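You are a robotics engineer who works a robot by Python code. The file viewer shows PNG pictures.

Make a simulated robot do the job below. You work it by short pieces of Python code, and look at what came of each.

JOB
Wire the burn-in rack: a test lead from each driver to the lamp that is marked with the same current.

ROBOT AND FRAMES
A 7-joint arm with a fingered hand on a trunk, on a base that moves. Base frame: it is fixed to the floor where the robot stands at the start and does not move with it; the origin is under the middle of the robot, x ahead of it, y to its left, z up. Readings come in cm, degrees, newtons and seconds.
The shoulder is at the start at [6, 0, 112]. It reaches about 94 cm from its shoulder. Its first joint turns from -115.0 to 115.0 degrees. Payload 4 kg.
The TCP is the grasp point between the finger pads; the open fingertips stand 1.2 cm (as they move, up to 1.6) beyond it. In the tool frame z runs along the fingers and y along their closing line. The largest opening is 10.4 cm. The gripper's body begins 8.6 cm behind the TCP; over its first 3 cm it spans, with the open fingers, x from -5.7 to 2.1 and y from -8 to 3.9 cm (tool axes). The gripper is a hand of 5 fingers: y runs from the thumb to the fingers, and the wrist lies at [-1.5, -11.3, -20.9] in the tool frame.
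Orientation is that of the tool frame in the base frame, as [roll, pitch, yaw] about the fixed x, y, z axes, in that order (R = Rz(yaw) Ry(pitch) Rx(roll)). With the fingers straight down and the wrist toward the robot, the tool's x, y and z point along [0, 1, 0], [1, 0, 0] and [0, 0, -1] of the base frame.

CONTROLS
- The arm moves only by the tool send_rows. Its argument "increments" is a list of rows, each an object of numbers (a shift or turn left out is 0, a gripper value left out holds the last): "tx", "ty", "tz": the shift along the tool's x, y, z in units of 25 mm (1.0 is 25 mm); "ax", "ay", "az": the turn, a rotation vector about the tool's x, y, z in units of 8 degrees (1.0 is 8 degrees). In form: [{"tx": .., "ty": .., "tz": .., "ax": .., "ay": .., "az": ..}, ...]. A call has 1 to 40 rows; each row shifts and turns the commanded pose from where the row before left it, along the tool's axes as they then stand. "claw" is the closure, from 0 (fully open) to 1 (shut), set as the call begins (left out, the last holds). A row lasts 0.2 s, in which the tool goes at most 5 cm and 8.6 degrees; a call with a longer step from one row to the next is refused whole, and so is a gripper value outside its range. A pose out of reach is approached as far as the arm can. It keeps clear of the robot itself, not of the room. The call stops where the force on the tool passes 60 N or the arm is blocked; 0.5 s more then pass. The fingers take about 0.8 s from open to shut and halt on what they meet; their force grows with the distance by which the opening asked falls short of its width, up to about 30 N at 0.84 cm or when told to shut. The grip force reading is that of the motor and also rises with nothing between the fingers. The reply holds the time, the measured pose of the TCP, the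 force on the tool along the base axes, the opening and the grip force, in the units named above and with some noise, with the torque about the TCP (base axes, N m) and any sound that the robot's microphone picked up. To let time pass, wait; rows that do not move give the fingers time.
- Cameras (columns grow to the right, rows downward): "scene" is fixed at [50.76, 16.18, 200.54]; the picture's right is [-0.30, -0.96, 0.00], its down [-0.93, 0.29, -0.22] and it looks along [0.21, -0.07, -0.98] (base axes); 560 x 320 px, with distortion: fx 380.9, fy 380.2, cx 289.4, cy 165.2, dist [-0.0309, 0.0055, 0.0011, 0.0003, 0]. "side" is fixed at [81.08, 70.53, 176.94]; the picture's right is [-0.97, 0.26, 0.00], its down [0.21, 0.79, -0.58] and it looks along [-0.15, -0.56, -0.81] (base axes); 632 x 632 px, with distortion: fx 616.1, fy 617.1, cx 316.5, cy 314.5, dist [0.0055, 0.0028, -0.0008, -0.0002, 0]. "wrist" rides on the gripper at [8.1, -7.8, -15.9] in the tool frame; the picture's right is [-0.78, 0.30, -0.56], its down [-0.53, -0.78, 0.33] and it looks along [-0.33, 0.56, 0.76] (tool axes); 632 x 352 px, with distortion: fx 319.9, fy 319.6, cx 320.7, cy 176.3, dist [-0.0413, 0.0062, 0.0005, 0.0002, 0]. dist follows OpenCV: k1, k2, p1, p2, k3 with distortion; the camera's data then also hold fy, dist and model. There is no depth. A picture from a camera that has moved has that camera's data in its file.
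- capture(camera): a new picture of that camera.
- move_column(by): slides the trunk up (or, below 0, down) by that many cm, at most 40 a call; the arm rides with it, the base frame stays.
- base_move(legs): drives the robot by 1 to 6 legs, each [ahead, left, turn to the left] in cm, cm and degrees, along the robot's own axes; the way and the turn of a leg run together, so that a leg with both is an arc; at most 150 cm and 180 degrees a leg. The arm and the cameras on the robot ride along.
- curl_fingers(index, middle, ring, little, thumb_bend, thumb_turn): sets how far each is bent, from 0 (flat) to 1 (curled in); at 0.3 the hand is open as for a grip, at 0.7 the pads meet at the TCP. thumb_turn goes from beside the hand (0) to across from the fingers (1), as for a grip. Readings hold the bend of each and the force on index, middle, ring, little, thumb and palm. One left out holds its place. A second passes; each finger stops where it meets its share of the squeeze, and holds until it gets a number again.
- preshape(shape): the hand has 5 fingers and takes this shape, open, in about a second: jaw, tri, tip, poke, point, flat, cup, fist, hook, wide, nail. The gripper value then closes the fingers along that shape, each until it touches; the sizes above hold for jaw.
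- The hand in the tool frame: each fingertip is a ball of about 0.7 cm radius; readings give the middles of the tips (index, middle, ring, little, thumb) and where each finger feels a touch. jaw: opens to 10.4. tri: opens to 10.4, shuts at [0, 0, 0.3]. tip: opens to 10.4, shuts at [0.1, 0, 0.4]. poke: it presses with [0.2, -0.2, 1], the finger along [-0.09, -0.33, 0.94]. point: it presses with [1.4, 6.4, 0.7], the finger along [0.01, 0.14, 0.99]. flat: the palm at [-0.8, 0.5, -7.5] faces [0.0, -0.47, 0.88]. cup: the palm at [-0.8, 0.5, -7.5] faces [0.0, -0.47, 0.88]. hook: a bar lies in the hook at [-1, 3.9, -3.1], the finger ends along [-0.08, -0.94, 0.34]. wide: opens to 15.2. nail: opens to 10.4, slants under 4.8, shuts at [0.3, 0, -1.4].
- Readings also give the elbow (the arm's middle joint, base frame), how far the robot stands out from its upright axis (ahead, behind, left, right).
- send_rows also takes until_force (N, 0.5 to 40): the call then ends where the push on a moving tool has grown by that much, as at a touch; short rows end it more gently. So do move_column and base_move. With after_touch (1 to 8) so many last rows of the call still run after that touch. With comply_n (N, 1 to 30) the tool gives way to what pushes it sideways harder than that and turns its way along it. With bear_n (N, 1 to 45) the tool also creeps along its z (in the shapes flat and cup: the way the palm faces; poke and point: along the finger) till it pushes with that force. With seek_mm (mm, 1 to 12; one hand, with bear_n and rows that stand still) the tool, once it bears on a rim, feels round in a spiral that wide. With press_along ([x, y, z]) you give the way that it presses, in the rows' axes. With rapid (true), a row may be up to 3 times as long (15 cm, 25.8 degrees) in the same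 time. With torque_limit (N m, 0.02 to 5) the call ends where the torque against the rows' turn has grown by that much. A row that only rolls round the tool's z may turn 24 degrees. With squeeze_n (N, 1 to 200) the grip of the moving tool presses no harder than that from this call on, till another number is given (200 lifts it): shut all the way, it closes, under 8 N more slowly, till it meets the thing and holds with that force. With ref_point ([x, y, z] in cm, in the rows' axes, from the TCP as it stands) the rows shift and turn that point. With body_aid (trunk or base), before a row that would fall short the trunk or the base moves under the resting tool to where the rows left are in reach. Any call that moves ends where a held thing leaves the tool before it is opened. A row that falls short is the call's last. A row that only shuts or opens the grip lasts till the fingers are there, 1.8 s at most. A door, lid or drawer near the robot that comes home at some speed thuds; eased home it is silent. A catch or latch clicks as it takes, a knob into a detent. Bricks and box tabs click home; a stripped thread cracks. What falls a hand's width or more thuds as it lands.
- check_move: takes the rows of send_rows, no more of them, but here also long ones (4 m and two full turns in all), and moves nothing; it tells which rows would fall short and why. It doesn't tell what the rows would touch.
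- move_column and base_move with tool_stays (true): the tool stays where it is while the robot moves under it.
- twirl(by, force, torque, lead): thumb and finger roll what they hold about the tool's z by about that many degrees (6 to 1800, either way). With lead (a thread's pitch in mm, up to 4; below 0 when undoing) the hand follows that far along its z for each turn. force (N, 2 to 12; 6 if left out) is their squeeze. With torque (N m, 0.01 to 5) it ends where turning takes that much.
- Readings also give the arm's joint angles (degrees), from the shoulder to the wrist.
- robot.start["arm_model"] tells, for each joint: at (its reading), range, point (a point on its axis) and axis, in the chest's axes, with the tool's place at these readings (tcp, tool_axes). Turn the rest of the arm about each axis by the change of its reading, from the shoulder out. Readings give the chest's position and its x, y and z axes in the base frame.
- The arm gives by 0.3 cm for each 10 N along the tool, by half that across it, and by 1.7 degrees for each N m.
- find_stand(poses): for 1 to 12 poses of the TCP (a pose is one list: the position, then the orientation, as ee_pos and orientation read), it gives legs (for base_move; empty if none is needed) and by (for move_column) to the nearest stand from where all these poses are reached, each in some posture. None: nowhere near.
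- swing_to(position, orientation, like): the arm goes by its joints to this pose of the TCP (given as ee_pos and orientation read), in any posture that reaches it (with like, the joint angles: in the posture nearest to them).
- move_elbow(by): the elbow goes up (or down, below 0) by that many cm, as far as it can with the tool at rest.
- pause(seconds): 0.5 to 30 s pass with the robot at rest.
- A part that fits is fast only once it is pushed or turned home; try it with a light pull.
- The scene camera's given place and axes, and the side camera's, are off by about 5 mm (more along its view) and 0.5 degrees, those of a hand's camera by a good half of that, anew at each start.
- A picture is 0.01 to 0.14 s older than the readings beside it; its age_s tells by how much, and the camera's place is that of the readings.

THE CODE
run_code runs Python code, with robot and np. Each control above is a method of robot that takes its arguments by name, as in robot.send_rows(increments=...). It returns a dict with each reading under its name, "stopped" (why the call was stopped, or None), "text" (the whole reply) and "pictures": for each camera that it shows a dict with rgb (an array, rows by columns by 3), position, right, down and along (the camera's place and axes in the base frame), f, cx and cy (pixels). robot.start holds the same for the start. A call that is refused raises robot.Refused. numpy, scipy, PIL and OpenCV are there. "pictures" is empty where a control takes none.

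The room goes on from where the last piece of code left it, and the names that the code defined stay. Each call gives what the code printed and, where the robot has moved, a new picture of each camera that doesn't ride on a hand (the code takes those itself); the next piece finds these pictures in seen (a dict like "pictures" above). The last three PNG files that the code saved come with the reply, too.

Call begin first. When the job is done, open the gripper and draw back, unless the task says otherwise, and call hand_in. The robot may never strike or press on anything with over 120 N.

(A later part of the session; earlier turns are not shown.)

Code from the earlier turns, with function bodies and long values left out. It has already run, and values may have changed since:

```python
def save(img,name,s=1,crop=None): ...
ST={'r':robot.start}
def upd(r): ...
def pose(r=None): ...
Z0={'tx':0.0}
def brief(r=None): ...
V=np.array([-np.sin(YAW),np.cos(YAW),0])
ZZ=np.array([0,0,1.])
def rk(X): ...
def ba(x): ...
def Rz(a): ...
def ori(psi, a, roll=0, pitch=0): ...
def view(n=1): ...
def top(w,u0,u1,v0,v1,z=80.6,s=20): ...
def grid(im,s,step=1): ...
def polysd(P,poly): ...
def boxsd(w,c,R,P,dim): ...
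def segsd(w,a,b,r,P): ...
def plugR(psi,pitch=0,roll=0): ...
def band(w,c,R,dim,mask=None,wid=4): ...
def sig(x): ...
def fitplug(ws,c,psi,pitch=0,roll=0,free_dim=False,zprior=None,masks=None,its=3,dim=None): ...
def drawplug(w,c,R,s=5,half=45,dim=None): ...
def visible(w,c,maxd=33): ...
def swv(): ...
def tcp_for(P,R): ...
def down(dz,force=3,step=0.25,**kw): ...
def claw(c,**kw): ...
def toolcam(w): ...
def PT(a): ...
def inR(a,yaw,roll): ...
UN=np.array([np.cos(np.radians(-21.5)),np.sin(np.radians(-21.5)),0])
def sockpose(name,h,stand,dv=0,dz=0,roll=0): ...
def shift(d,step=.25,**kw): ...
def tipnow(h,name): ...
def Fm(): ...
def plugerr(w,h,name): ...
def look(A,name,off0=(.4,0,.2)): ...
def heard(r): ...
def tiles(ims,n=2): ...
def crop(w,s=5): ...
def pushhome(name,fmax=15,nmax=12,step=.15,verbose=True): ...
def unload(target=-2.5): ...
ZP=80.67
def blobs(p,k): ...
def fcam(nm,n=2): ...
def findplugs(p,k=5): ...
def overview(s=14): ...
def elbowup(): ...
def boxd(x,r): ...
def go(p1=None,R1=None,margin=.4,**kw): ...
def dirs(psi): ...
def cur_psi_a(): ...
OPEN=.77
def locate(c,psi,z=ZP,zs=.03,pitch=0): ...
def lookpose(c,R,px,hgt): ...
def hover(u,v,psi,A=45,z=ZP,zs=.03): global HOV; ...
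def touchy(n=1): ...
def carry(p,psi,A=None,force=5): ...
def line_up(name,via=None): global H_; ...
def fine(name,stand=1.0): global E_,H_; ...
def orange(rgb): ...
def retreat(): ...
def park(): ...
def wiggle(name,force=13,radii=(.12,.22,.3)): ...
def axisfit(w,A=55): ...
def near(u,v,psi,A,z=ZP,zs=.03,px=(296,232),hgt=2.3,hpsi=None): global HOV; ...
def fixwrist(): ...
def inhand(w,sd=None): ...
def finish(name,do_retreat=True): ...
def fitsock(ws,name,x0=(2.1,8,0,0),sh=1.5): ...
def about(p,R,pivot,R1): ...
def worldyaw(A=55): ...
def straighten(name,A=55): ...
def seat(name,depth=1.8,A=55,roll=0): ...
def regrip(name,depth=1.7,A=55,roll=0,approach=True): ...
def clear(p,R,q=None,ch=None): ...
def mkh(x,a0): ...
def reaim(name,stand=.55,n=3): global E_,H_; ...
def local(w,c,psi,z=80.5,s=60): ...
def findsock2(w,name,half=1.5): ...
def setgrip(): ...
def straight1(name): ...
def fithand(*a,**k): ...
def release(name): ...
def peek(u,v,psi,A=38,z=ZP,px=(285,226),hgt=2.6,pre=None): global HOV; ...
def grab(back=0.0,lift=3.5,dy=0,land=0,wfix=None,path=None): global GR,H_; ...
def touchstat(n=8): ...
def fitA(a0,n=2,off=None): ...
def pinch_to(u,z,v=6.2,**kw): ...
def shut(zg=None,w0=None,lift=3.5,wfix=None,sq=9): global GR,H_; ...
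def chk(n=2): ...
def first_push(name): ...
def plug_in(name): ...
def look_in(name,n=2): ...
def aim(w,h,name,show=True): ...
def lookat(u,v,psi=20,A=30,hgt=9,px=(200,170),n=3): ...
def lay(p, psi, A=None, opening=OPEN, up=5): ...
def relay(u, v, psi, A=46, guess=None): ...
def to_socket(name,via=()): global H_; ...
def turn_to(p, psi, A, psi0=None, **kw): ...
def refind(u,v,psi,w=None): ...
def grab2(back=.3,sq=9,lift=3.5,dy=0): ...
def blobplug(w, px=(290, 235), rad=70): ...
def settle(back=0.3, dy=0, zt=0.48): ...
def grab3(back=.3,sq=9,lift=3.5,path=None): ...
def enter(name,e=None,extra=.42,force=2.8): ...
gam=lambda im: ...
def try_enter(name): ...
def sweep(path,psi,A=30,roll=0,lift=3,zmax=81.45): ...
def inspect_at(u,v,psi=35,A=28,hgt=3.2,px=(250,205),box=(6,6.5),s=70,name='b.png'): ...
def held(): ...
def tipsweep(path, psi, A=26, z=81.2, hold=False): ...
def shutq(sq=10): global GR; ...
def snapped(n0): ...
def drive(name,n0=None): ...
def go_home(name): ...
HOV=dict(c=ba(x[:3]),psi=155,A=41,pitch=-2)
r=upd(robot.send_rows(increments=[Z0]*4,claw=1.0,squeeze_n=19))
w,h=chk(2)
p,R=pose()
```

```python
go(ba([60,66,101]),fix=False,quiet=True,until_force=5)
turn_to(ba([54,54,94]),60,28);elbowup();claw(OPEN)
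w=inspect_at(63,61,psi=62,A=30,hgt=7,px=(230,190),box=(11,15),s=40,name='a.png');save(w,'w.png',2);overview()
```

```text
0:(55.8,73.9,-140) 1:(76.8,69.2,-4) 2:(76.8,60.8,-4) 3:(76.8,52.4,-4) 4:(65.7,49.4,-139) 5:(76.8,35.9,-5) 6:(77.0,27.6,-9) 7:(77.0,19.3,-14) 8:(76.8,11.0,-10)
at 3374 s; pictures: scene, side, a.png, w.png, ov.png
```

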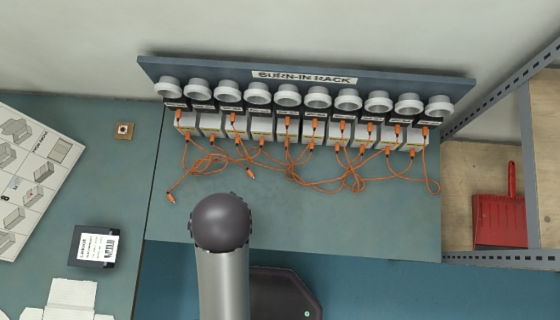

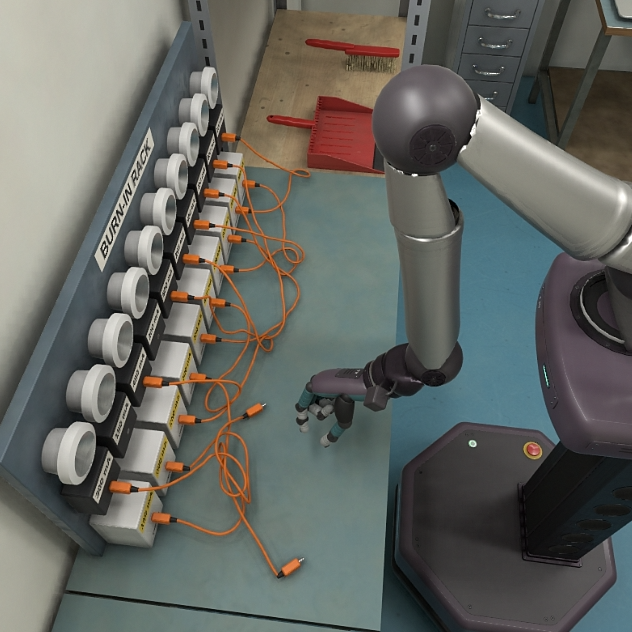

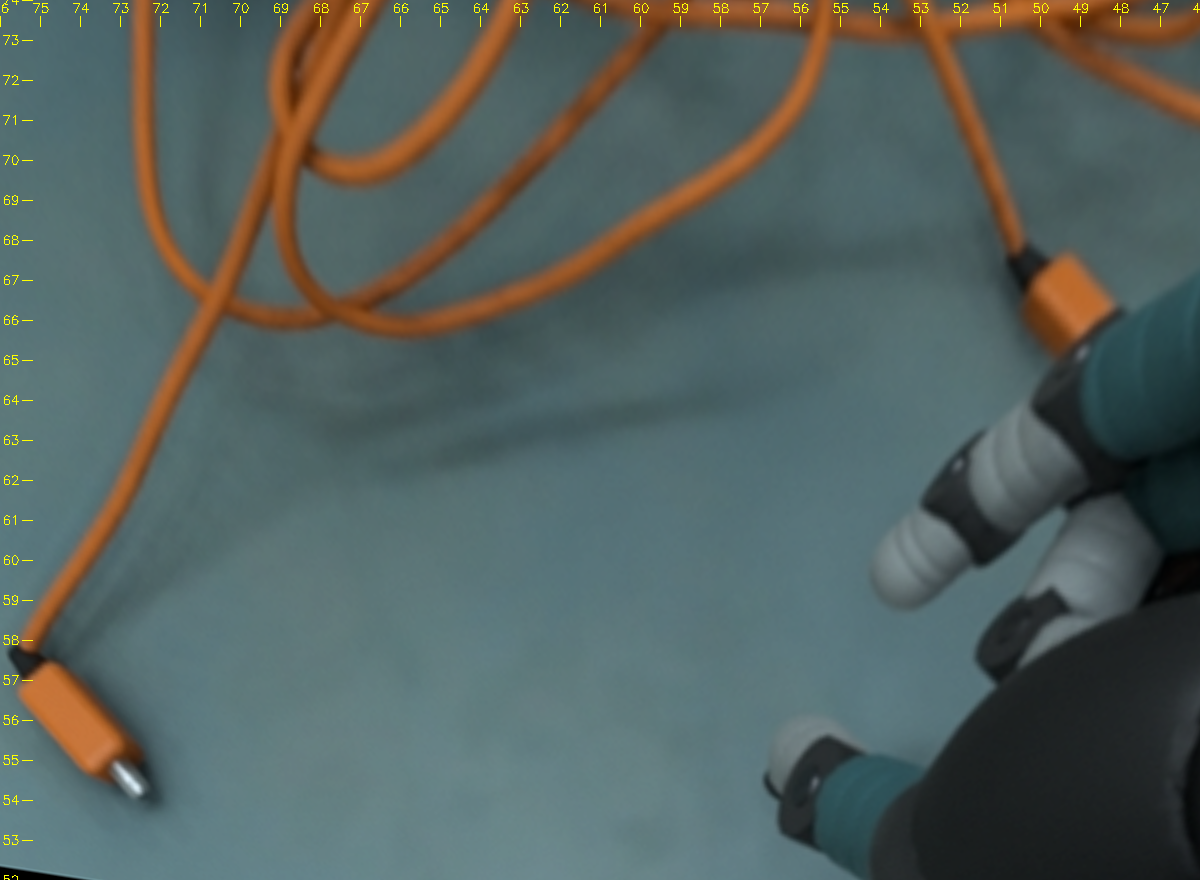

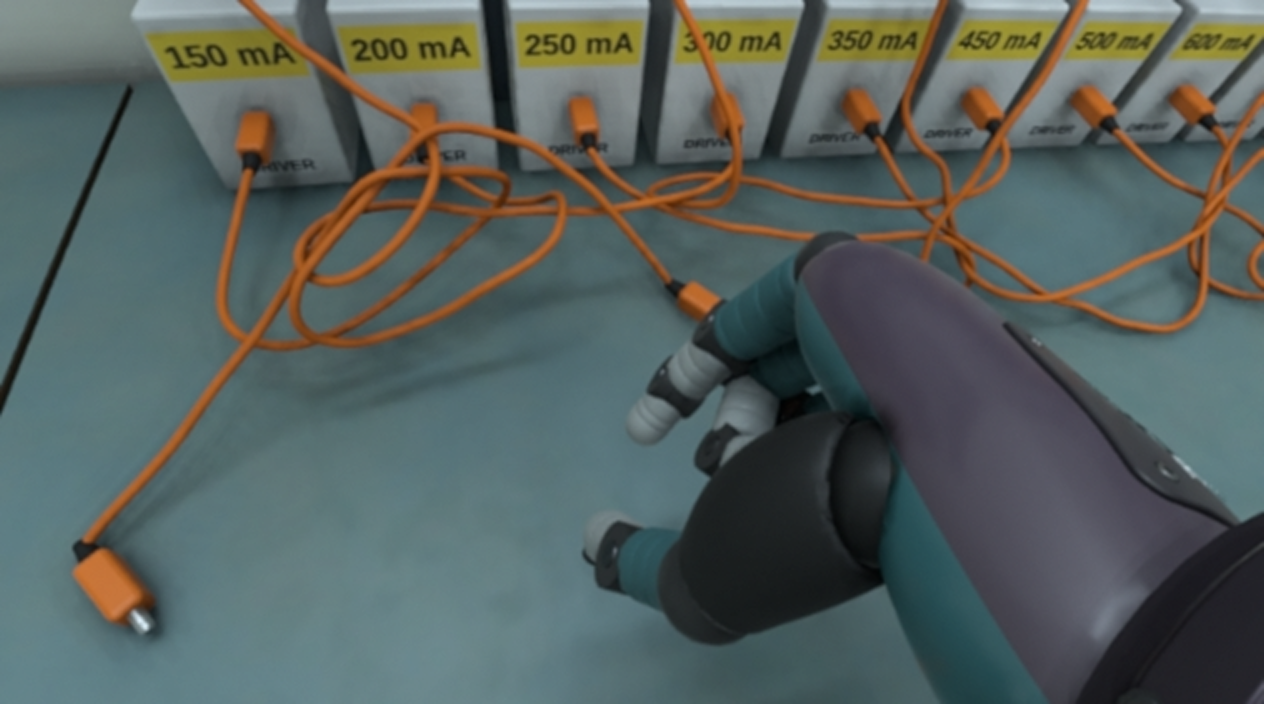

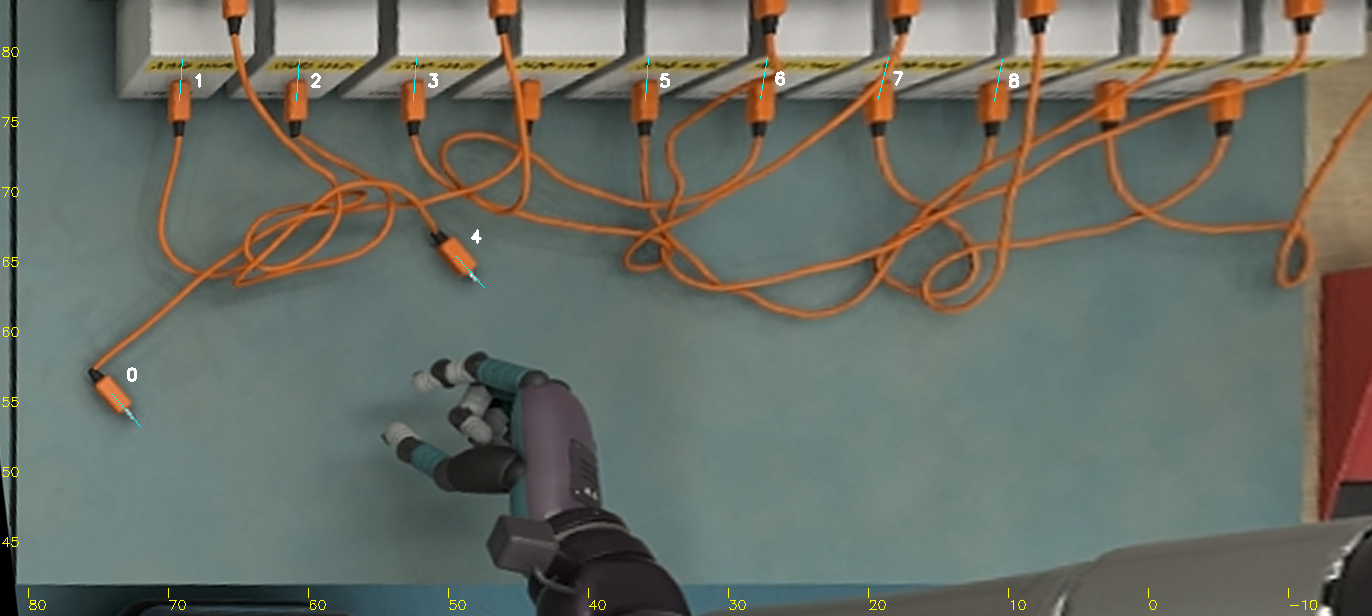

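```python
def peekback(u,v,psi,A=26,px=(285,226),hgt=2.6,pre=None):
    # psi = the plug's heading; the hand faces the opposite way
    global HOV
    hp=(psi+360)%360-180;c=ba([u,v,ZP]);R=ori(hp,A);pl=lookpose(c,R,px,hgt)
    turn_to(pl+ZZ*3 if pre is None else ba(pre),hp,A);elbowup()
    go(pl,R,fix=False,quiet=True,step=1.,until_force=4)
    w=view(3);x,e,n=fitplug([w],c,psi,zprior=(ZP,.1),its=5);print(' peek',x[:6],round(e,2),n,brief(),round(swv()),clear(*pose()))
    save(np.hstack([drawplug(w,ba(x[:3]),plugR(*x[3:6]),s=4,half=70)[:560],local(w,ba(x[:3]),hp)[:560]]),'a.png');save(w,'w.png',1.5)
    HOV=dict(c=ba(x[:3]),psi=(x[3]+360)%360-180,A=A,pitch=x[4]);return x
x=peekback(65.7,49.4,-139,A=32,pre=[60,47,88])
```

```text
peek [  65.81   49.31   80.47 -139.44   -0.15    0.83] 0.12 [511] t3378 p[76.4, 22.16, 83.59] o[180.0, -32.2, 19.5] F[-0.28, 0.12, -0.05] gap2.46 gf0.0 q[0, 68, 9, 114, 24, -52, 36] stop:None 11 (np.float64(5.624772664510258), 'table', 10)
at 3378 s; pictures: scene, side, a.png, w.png
```

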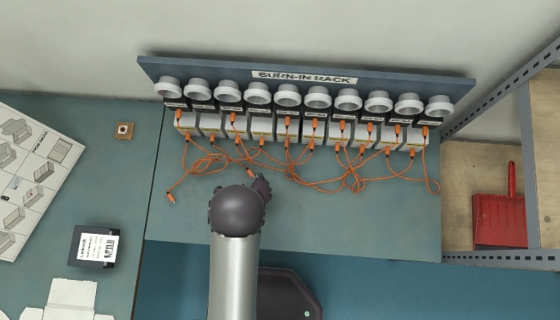

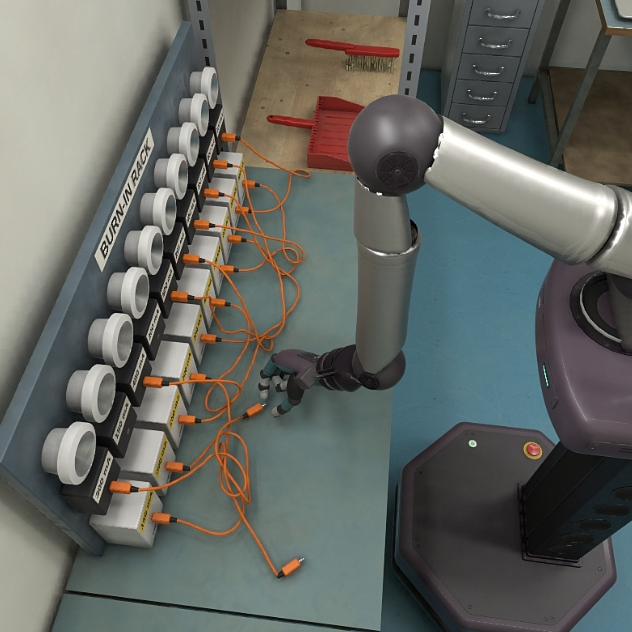

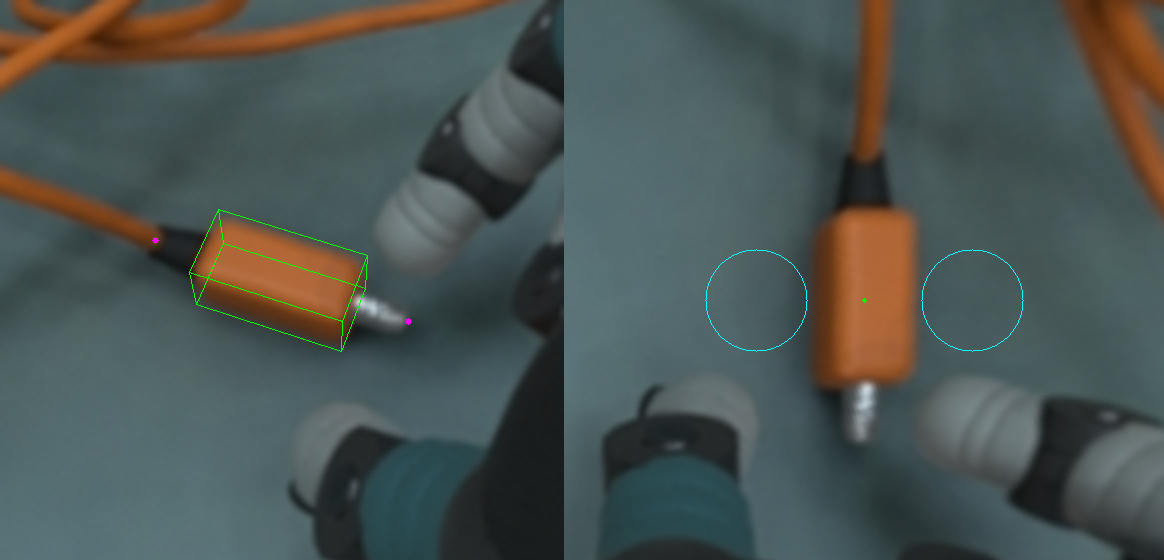

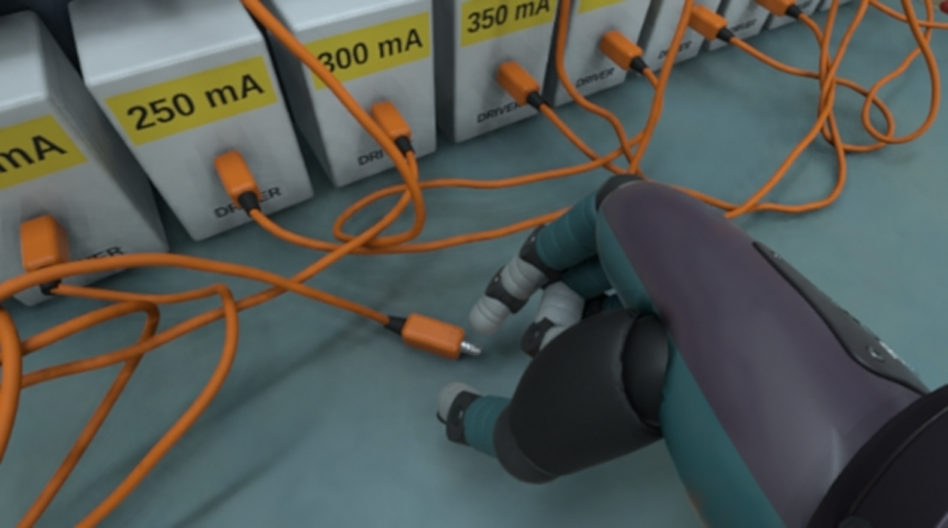

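```python
def grabback(psi,fwd=.25,sq=13,lift=1.8):
    w=view(2);x,e,n=fitplug([w],HOV['c'],psi,zprior=(ZP,.02),its=4);HOV['c']=ba(x[:3]);print(x[:6],round(e,2))
    grab(path=[(fwd,0)]*3)
    R=ori(HOV['psi'],HOV['A']);d,y=dirs(HOV['psi'])
    w=view(2);x,e,n=fitplug([w],HOV['c'],psi,zprior=(ZP,.02),its=4)
    err=tcp_for(ba(x[:3])+d*fwd,R)-pose()[0];print(' bottom',x[:6],round(e,2),err@d,err@y,pose()[0][2])
    if e<.22 and .25<np.hypot(err@d,err@y)<1.2: shift(d*(err@d)+y*(err@y),step=.25,until_force=4)
    if pose()[0][2]>81.36: down(pose()[0][2]-81.2,force=2,step=.1)
    w0=view(1);shutq(sq);go(pose()[0]+ZZ*lift,step=.6,fix=False,quiet=True);w1=view(1)
    save(np.hstack([crop(w0,5),crop(w1,5)]),'b.png');print(held(),ST['r']['finger forces'],rk(ST['r']['mean force']))
grabback(-139)
```

```text
[  65.73   49.35   80.66 -139.54    0.2     2.21] 0.12
 down z 81.33 [0.1, 0.0, 0.0, 0.0, 0.2, 0.0] [None, None, None, None, [-0.56, -2.1, 1.06]]
 at [65.71 49.25 81.45] [0.1, 0.0, 0.0, 0.0, 0.1, 0.0]
 bottom [  65.5    49.31   80.67 -138.57    0.2     3.55] 0.13 -0.09254090721781802 -0.18196011753123967 81.45
 shut 0.79 [6.0, 0.0, 0.0, 0.1, 7.0, 0.0] [0.11, 1.16, 0.3] [0.1, -1.15, 0.23] True
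True [5.8, 0.0, 0.0, 0.0, 5.8, 0.1] [-0.27  0.05 -0.12]
at 3393 s; pictures: scene, side, w.png, b.png
```

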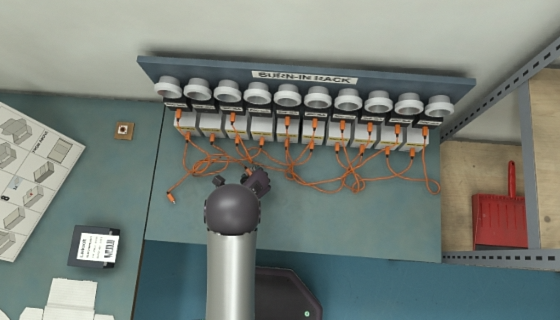

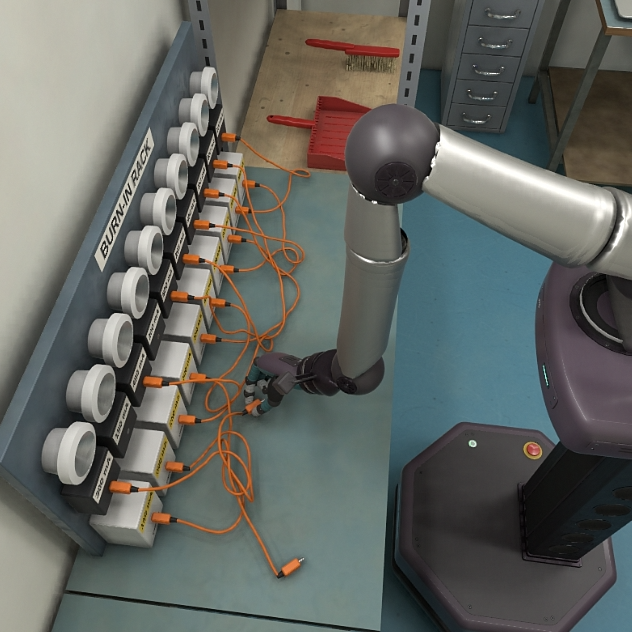

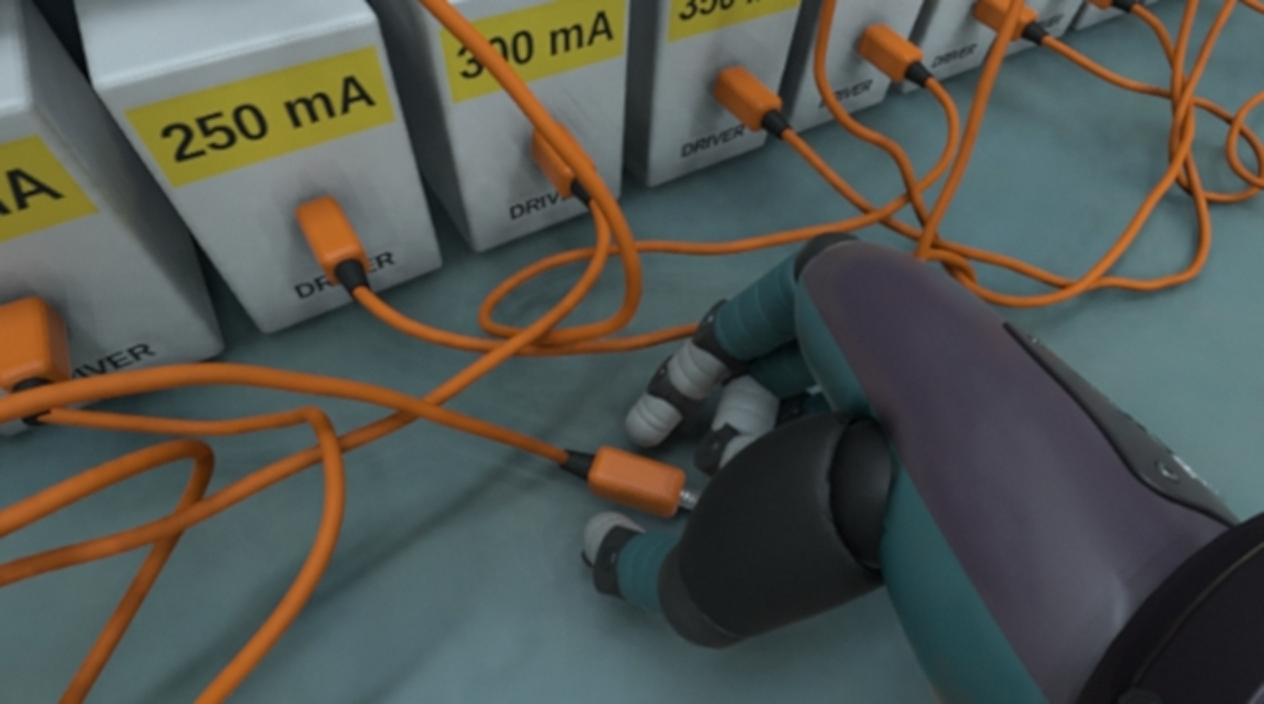

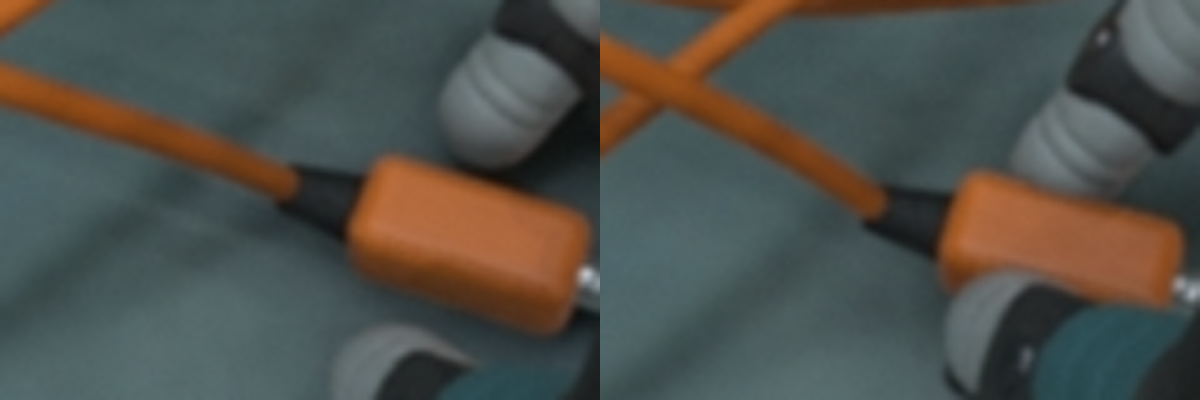

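```python
GR['A']=32
carry(ba([62,45,83.2]),62);print(Fm())
carry(ba([58.5,40,83.0]),85);print(Fm());w1=view(1)
carry(ba([59,42,83.0]),105);print(Fm())
lay((59,42),105,up=3)
w=view(2);b=blobplug(w);print(b);save(w,'w.png',1.5);overview()
```

```text
[-0.21  0.06  0.13]
[0.42 1.12 0.17]
[-0.01  0.05 -0.1 ]
 lay z 81.2 touch [0.3  0.87 3.3 ]
(np.float64(58.79897041838678), np.float64(43.99782914472131), np.float64(91.99619337109743))
0:(55.8,73.7,-153) 1:(76.8,69.2,-4) 2:(76.8,60.8,-4) 3:(76.8,52.4,-2) 4:(77.0,44.4,11) 5:(58.6,44.0,-91) 6:(76.8,35.9,-7) 7:(77.0,27.6,-9) 8:(76.7,10.9,-15)
at 3411 s; pictures: scene, side, w.png, ov.png
```

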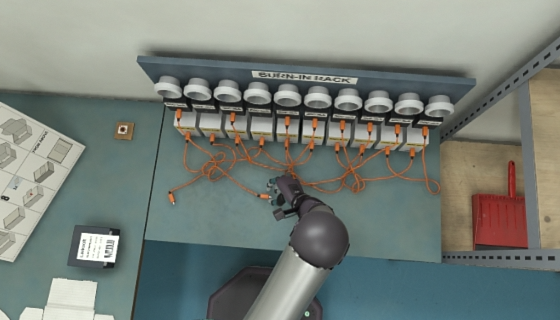

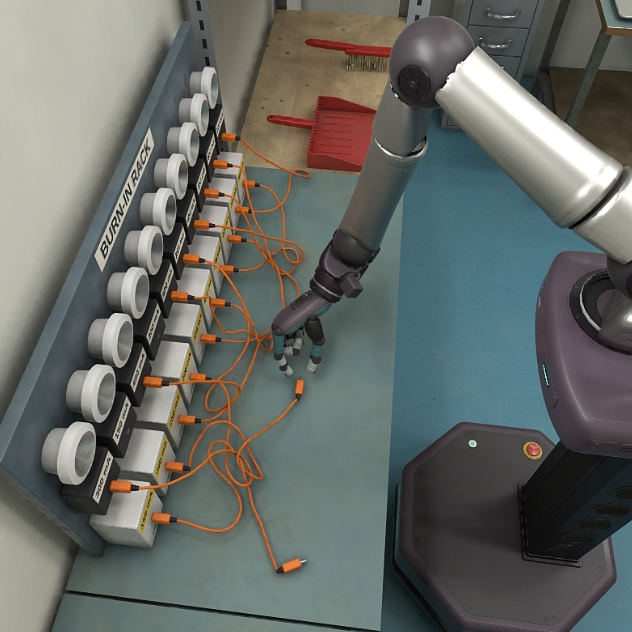

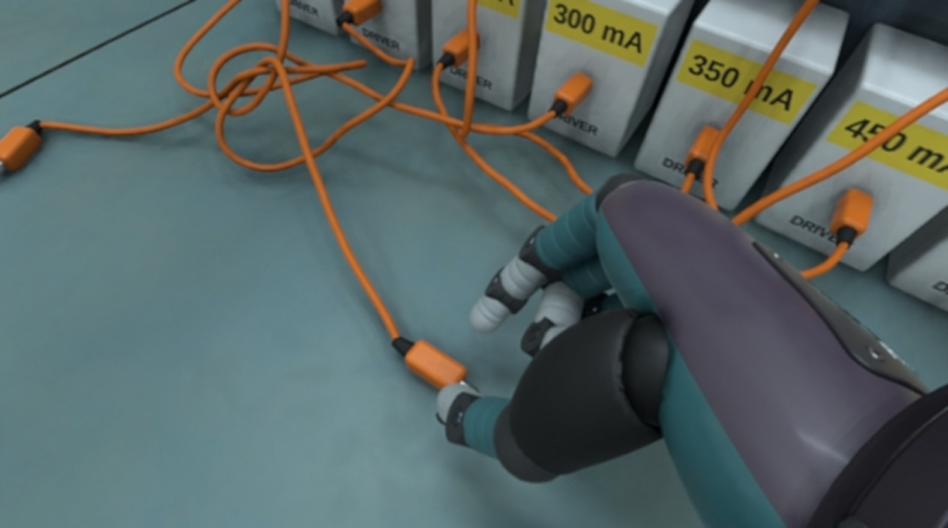

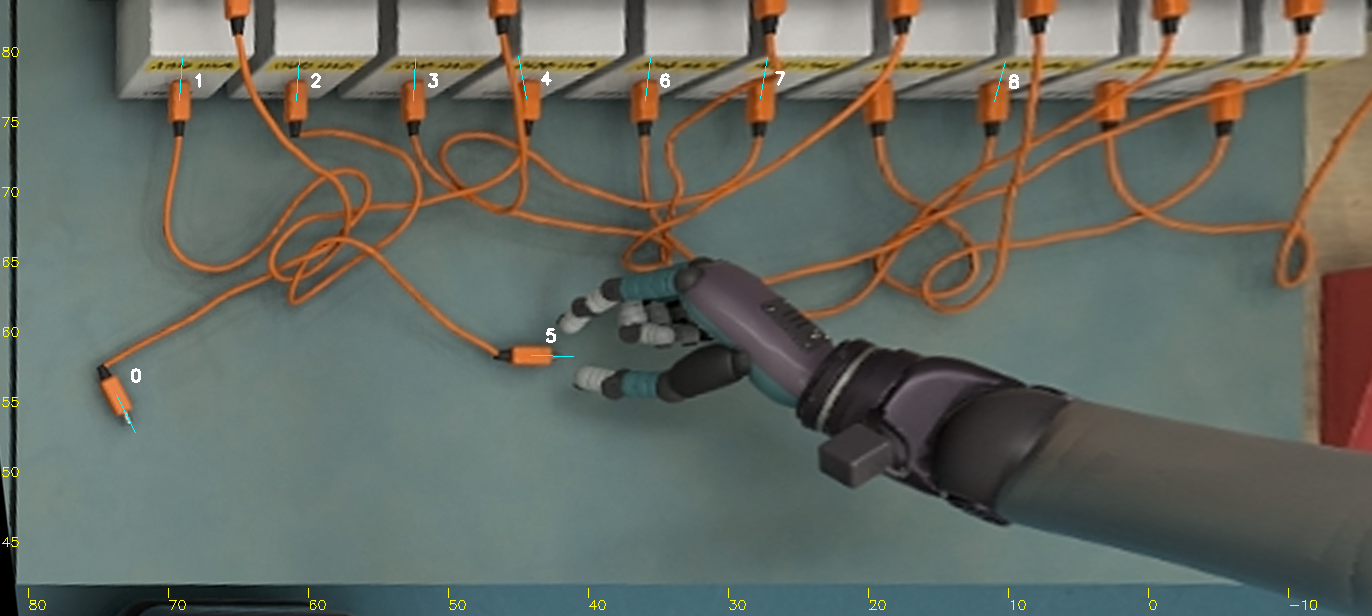

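```python
go(ba([55,40,93]),fix=False,quiet=True,until_force=5)
turn_to(ba([55,42,93]),0,36);elbowup()
turn_to(ba([56,44,92]),-70,36);elbowup()
x=peek(58.6,44,-89,A=37,pre=[57,45,89],px=(292,230))
```

```text
peek [ 58.77  44.22  80.67 -92.01  -2.27  -1.35] 0.1 [519] t3432 p[72.52, 21.1, 83.63] o[179.9, -37.2, -110.4] F[0.08, -0.11, -0.09] gap2.45 gf0.0 q[-8, 84, 17, 56, 146, -93, 44] stop:None 19 (np.float64(4.695466163143442), 'lamps', 2)
at 3431 s; pictures: scene, side, a.png, w.png
```

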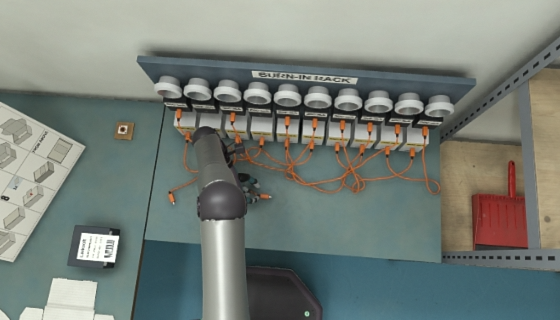

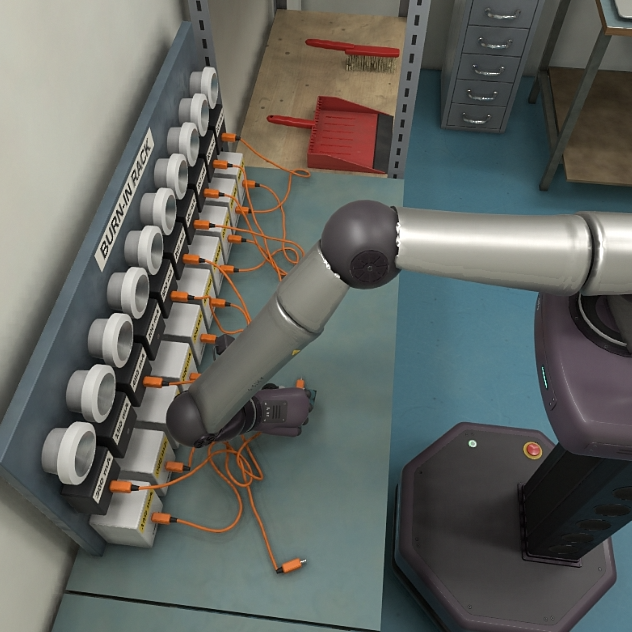

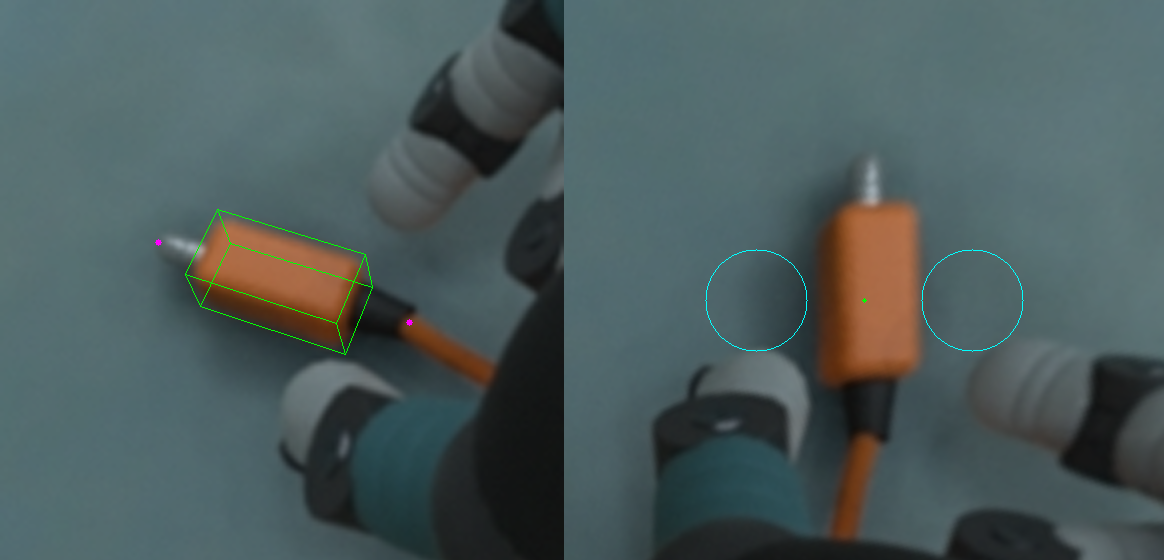

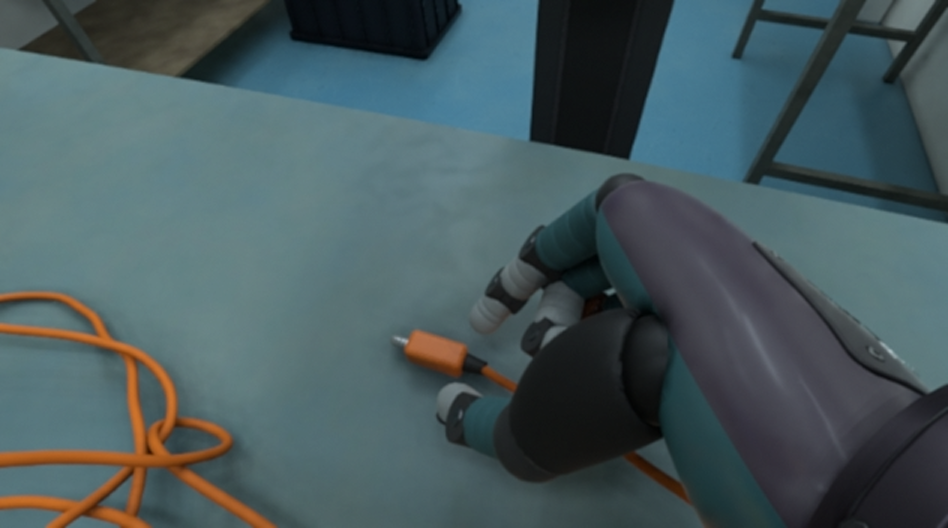

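```python
HOV['A']=41
grab3(back=.3,sq=15,lift=3);save(view(1),'w.png',1.5)
```

```text
down z 81.31 [0.0, 0.1, 0.0, 0.0, 0.5, 0.0] [None, None, None, None, [-0.47, -2.17, 1.12]]
 at [58.87 44.85 81.47] [0.1, 0.0, 0.0, 0.1, 0.1, 0.1]
  bottom z 81.22 [ 58.82  44.18  80.66 -93.55  -3.84  -0.83] 0.09 err -0.06 0.06 [0.1, 0.0, 0.1, 0.0, 0.4, 0.1]
 shut 0.62 6.9 [7.7, 0.0, 0.0, 0.0, 8.9, 0.0] [[0.07, 0.56, 0.37], None, None, None, [-0.04, -0.7, 0.58]]
 held [ 0.72 -0.15  0.59 42.23 -1.27 -3.92] 0.09 w0 0.57 gf 6.1 gap 0.49 F [ 0.04  0.23 -0.05] [0.09, 1.16, 0.37] [0.01, -1.19, 0.42]
at 3446 s; pictures: scene, side, b.png, w.png
```

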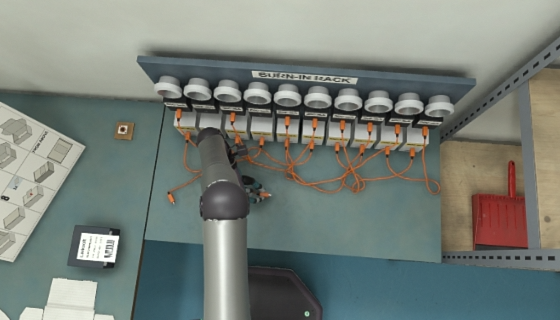

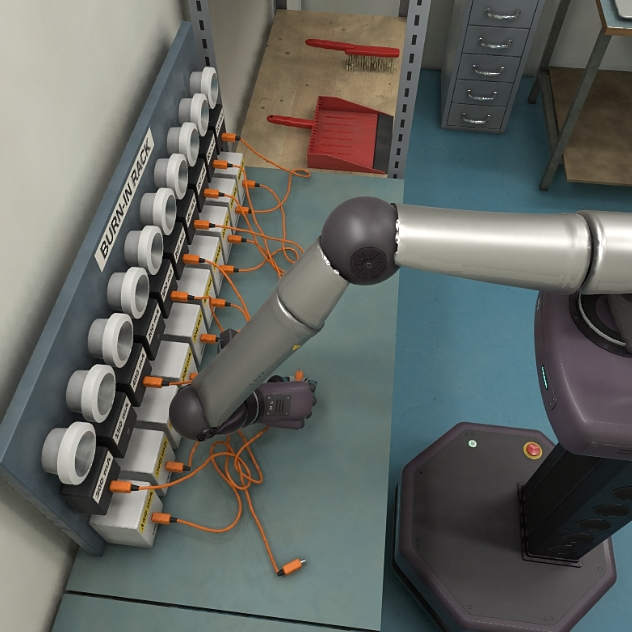

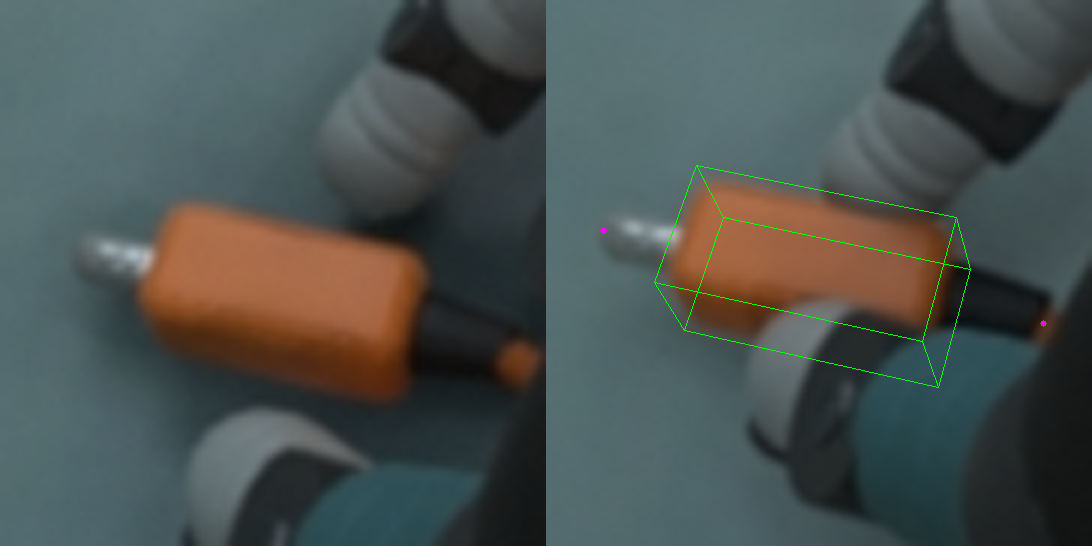

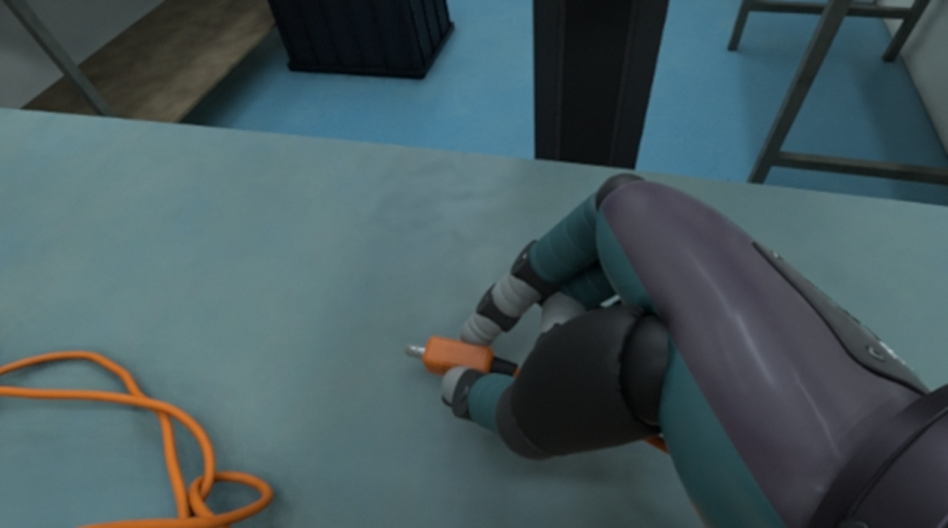

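```python
GR['A']=42
carry(ba([60,46,88]),-55);chk(1)
carry(ba([63.5,46.5,94]),-20);chk(1)
carry(ba([69,46.3,97]),0);chk(1)
carry(ba([73.5,46.2,97]),0);elbowup();w,h=chk(2)
save(w,'w.png',1.5);save(h['im'],'b.png');print(brief(),swv(),clear(*pose()))
```

```text
chk [60.1 46.  88.2] [ 0.76 -0.05  0.63 42.23 -1.73 -0.71] 0.09 F [ 0.48 -0.24 -0.11] f 7.3 0.48 [0.09, 1.26, 0.52] [0.11, -1.12, 0.4]
  chk [63.2 46.5 94. ] [ 0.78 -0.1   0.61 36.98 -3.26  6.54] 0.23 F [-0.05 -0.06  0.06] f 7.4 0.49 [0.12, 1.09, 0.51] [0.02, -1.21, 0.27]
  chk [69.1 46.4 97. ] [ 0.72 -0.1   0.63 42.01 -2.09 -0.12] 0.09 F [ 0.33 -0.12 -0.66] f 7.3 0.49 [0.12, 1.09, 0.51] [0.02, -1.21, 0.27]
  chk [73.6 46.2 96.9] [ 0.72 -0.08  0.64 41.47 -2.28 -4.08] 0.09 F [-0.24  0.16 -0.38] f 7.1 0.49 [0.12, 1.09, 0.51] [0.02, -1.21, 0.27]
t3460 p[85.47, 15.84, 96.9] o[180.0, -42.2, -21.6] F[-0.16, 0.24, -0.38] gap0.49 gf6.9 q[-12, 54, 8, 97, 86, -52, 19] stop:None 6.541569790280014 (np.float64(7.043716430143542), 'lamps', 11)
at 3460 s; pictures: scene, side, w.png, b.png
```

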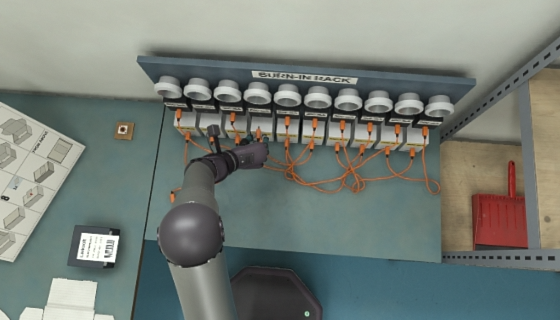

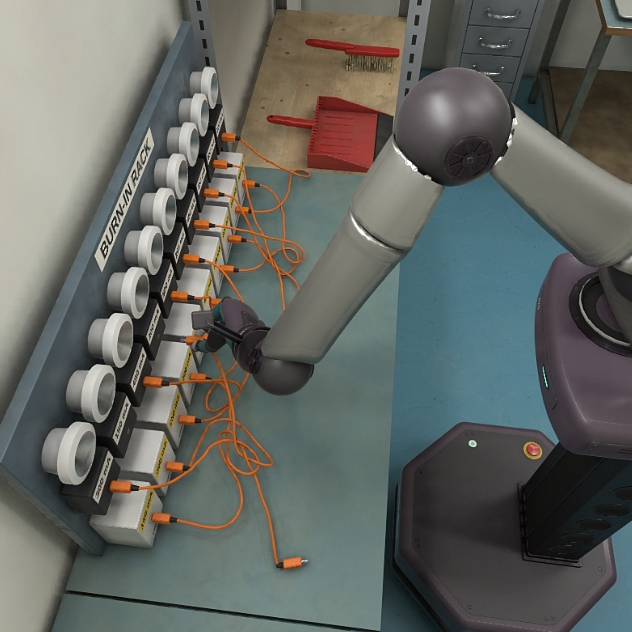

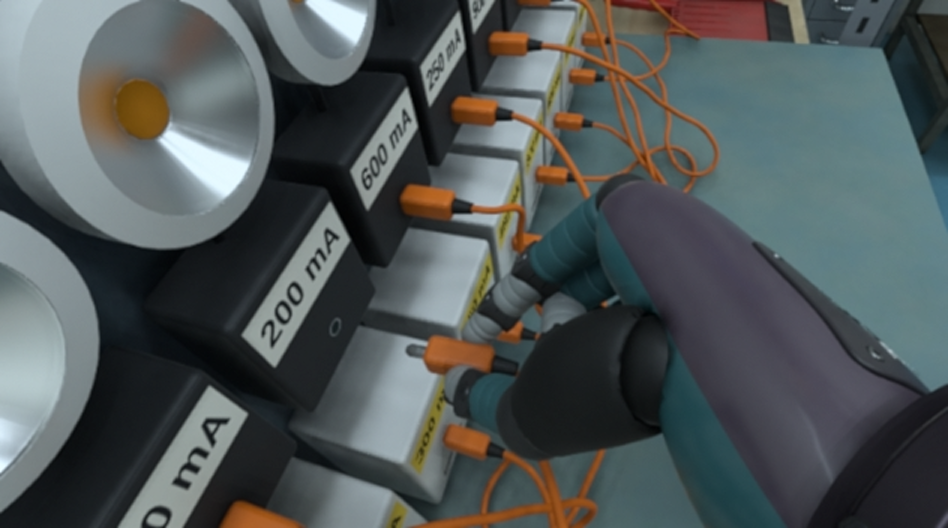

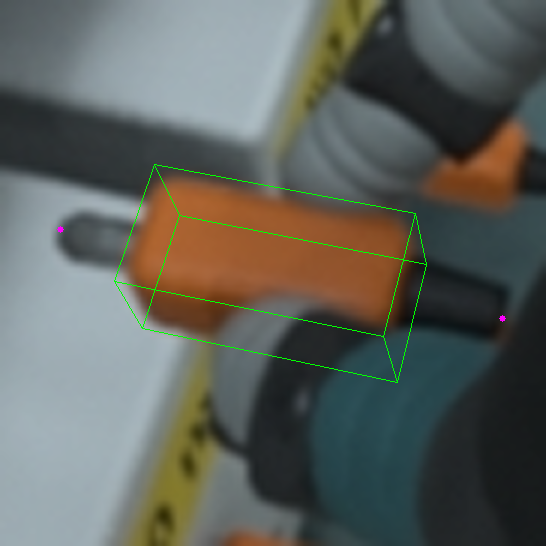

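```python
GR['A']=41.5;GR.pop('best',None)
fine('L4');try_enter('L4')
```

```text
b [ 0.69 -0.1   0.59 41.84 -2.13 -4.5 ] 0.09
 c [ 0.75 -0.1   0.59 41.54  0.02 -2.95] 0.1 aim [1.08 0.12 0.01] 0.93 [-1.34  0.41] F [-0.22 -0.   -0.16] t3463 p[87.58, 14.63, 97.03] o[-179.9, -41.7, -23.6] F[-0.21, 0.08, -0.16] gap0.50 gf6.7 q[-11, 57, 8, 91, 90, -53, 14] stop:None 7
  reaim [ 0.6  -0.09 -0.2 ] side 0.00 0.86
  reaim [ 0.59 -0.01  0.08] side 0.04 0.85
 enter depth -0.09 [ 0.06 -0.05 -0.05] F [-1.27 -0.26 -0.36] [] stopped
 in [ 0.69 -0.12  0.6  42.13 -0.74 -3.61] 0.09 centre [-2.35 -0.1  -0.06] yaw -1.2 pitch -0.4 tcp [-3.05 -0.2   0.54] F [-0.64  0.49 -0.26] f 7.6
at 3469 s; pictures: scene, side, a.png, w.png, b.png
```

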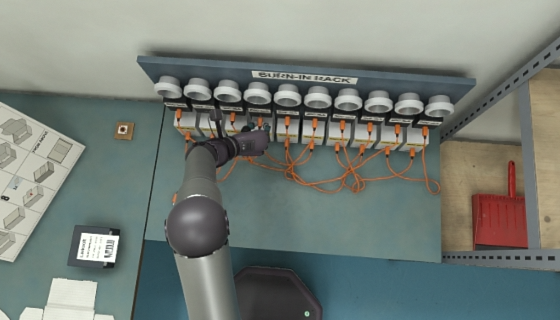

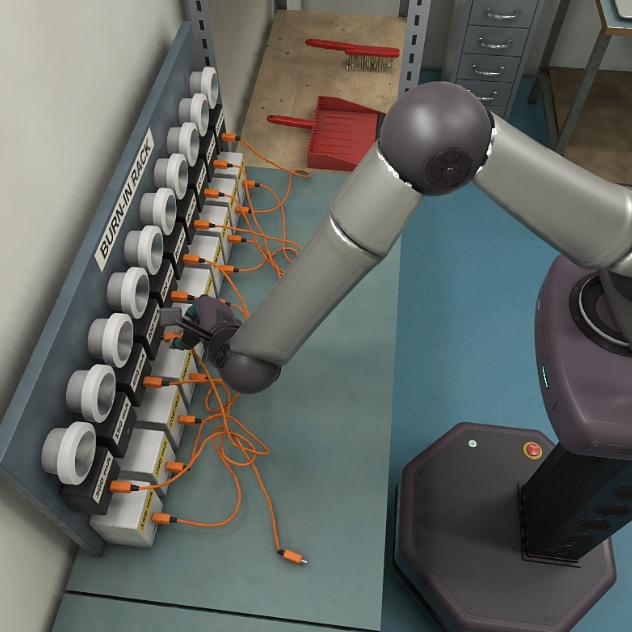

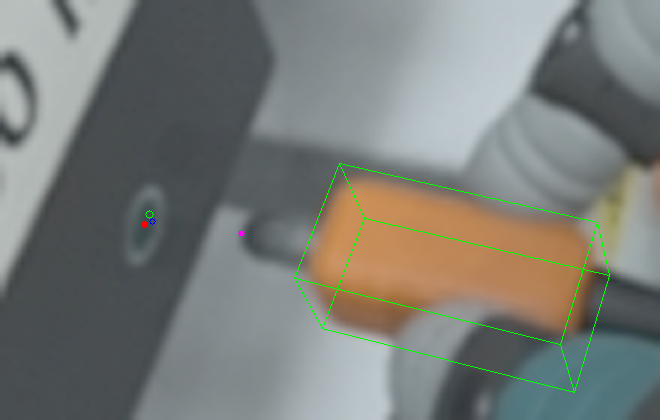

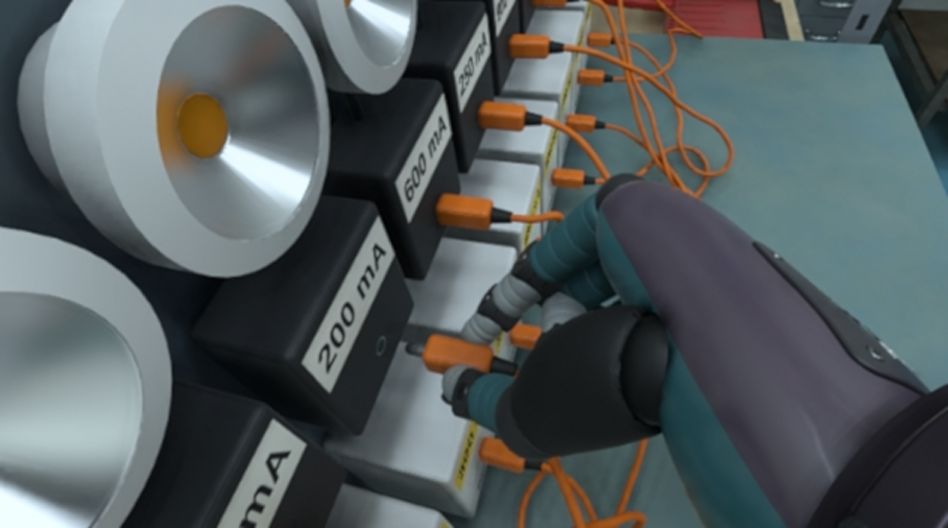

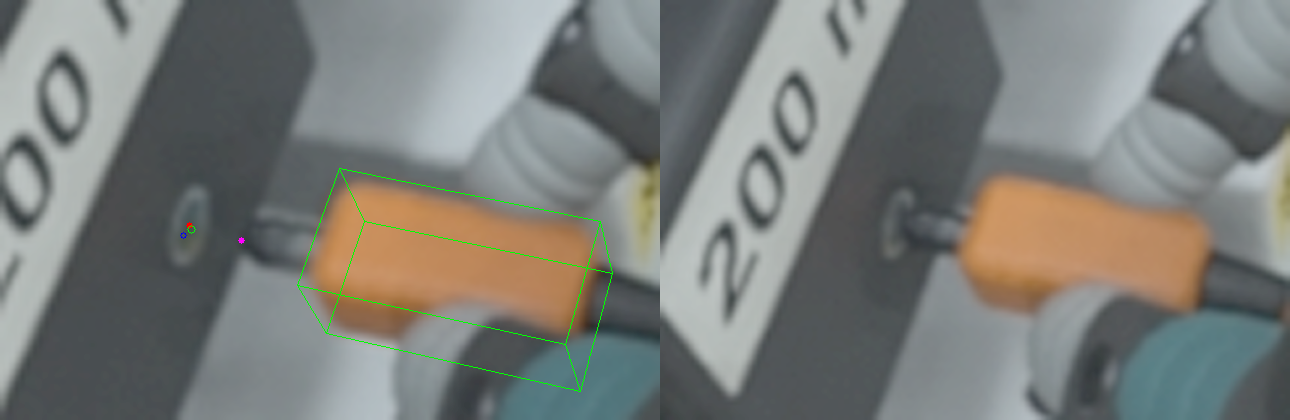

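```python
shift(V*.06+ZZ*.07);r=shift(UN*.45,step=.1,until_force=3);print(r['stopped'])
w,h=look_in('L4');save(gam(crop(w,7)),'b.png')
```

```text
stopped in row 5: the force on the tool changed by as much as was asked; the commanded pose now lies on the row's line, as far along as the tool got
 in [ 0.68 -0.26  0.57 39.99  1.   -2.16] 0.09 centre [-2.09  0.08  0.01] yaw -2.9 pitch 1.7 tcp [-2.77 -0.16  0.58] F [-0.83 -1.17 -0.34] f 6.4
at 3472 s; pictures: scene, side, b.png
```

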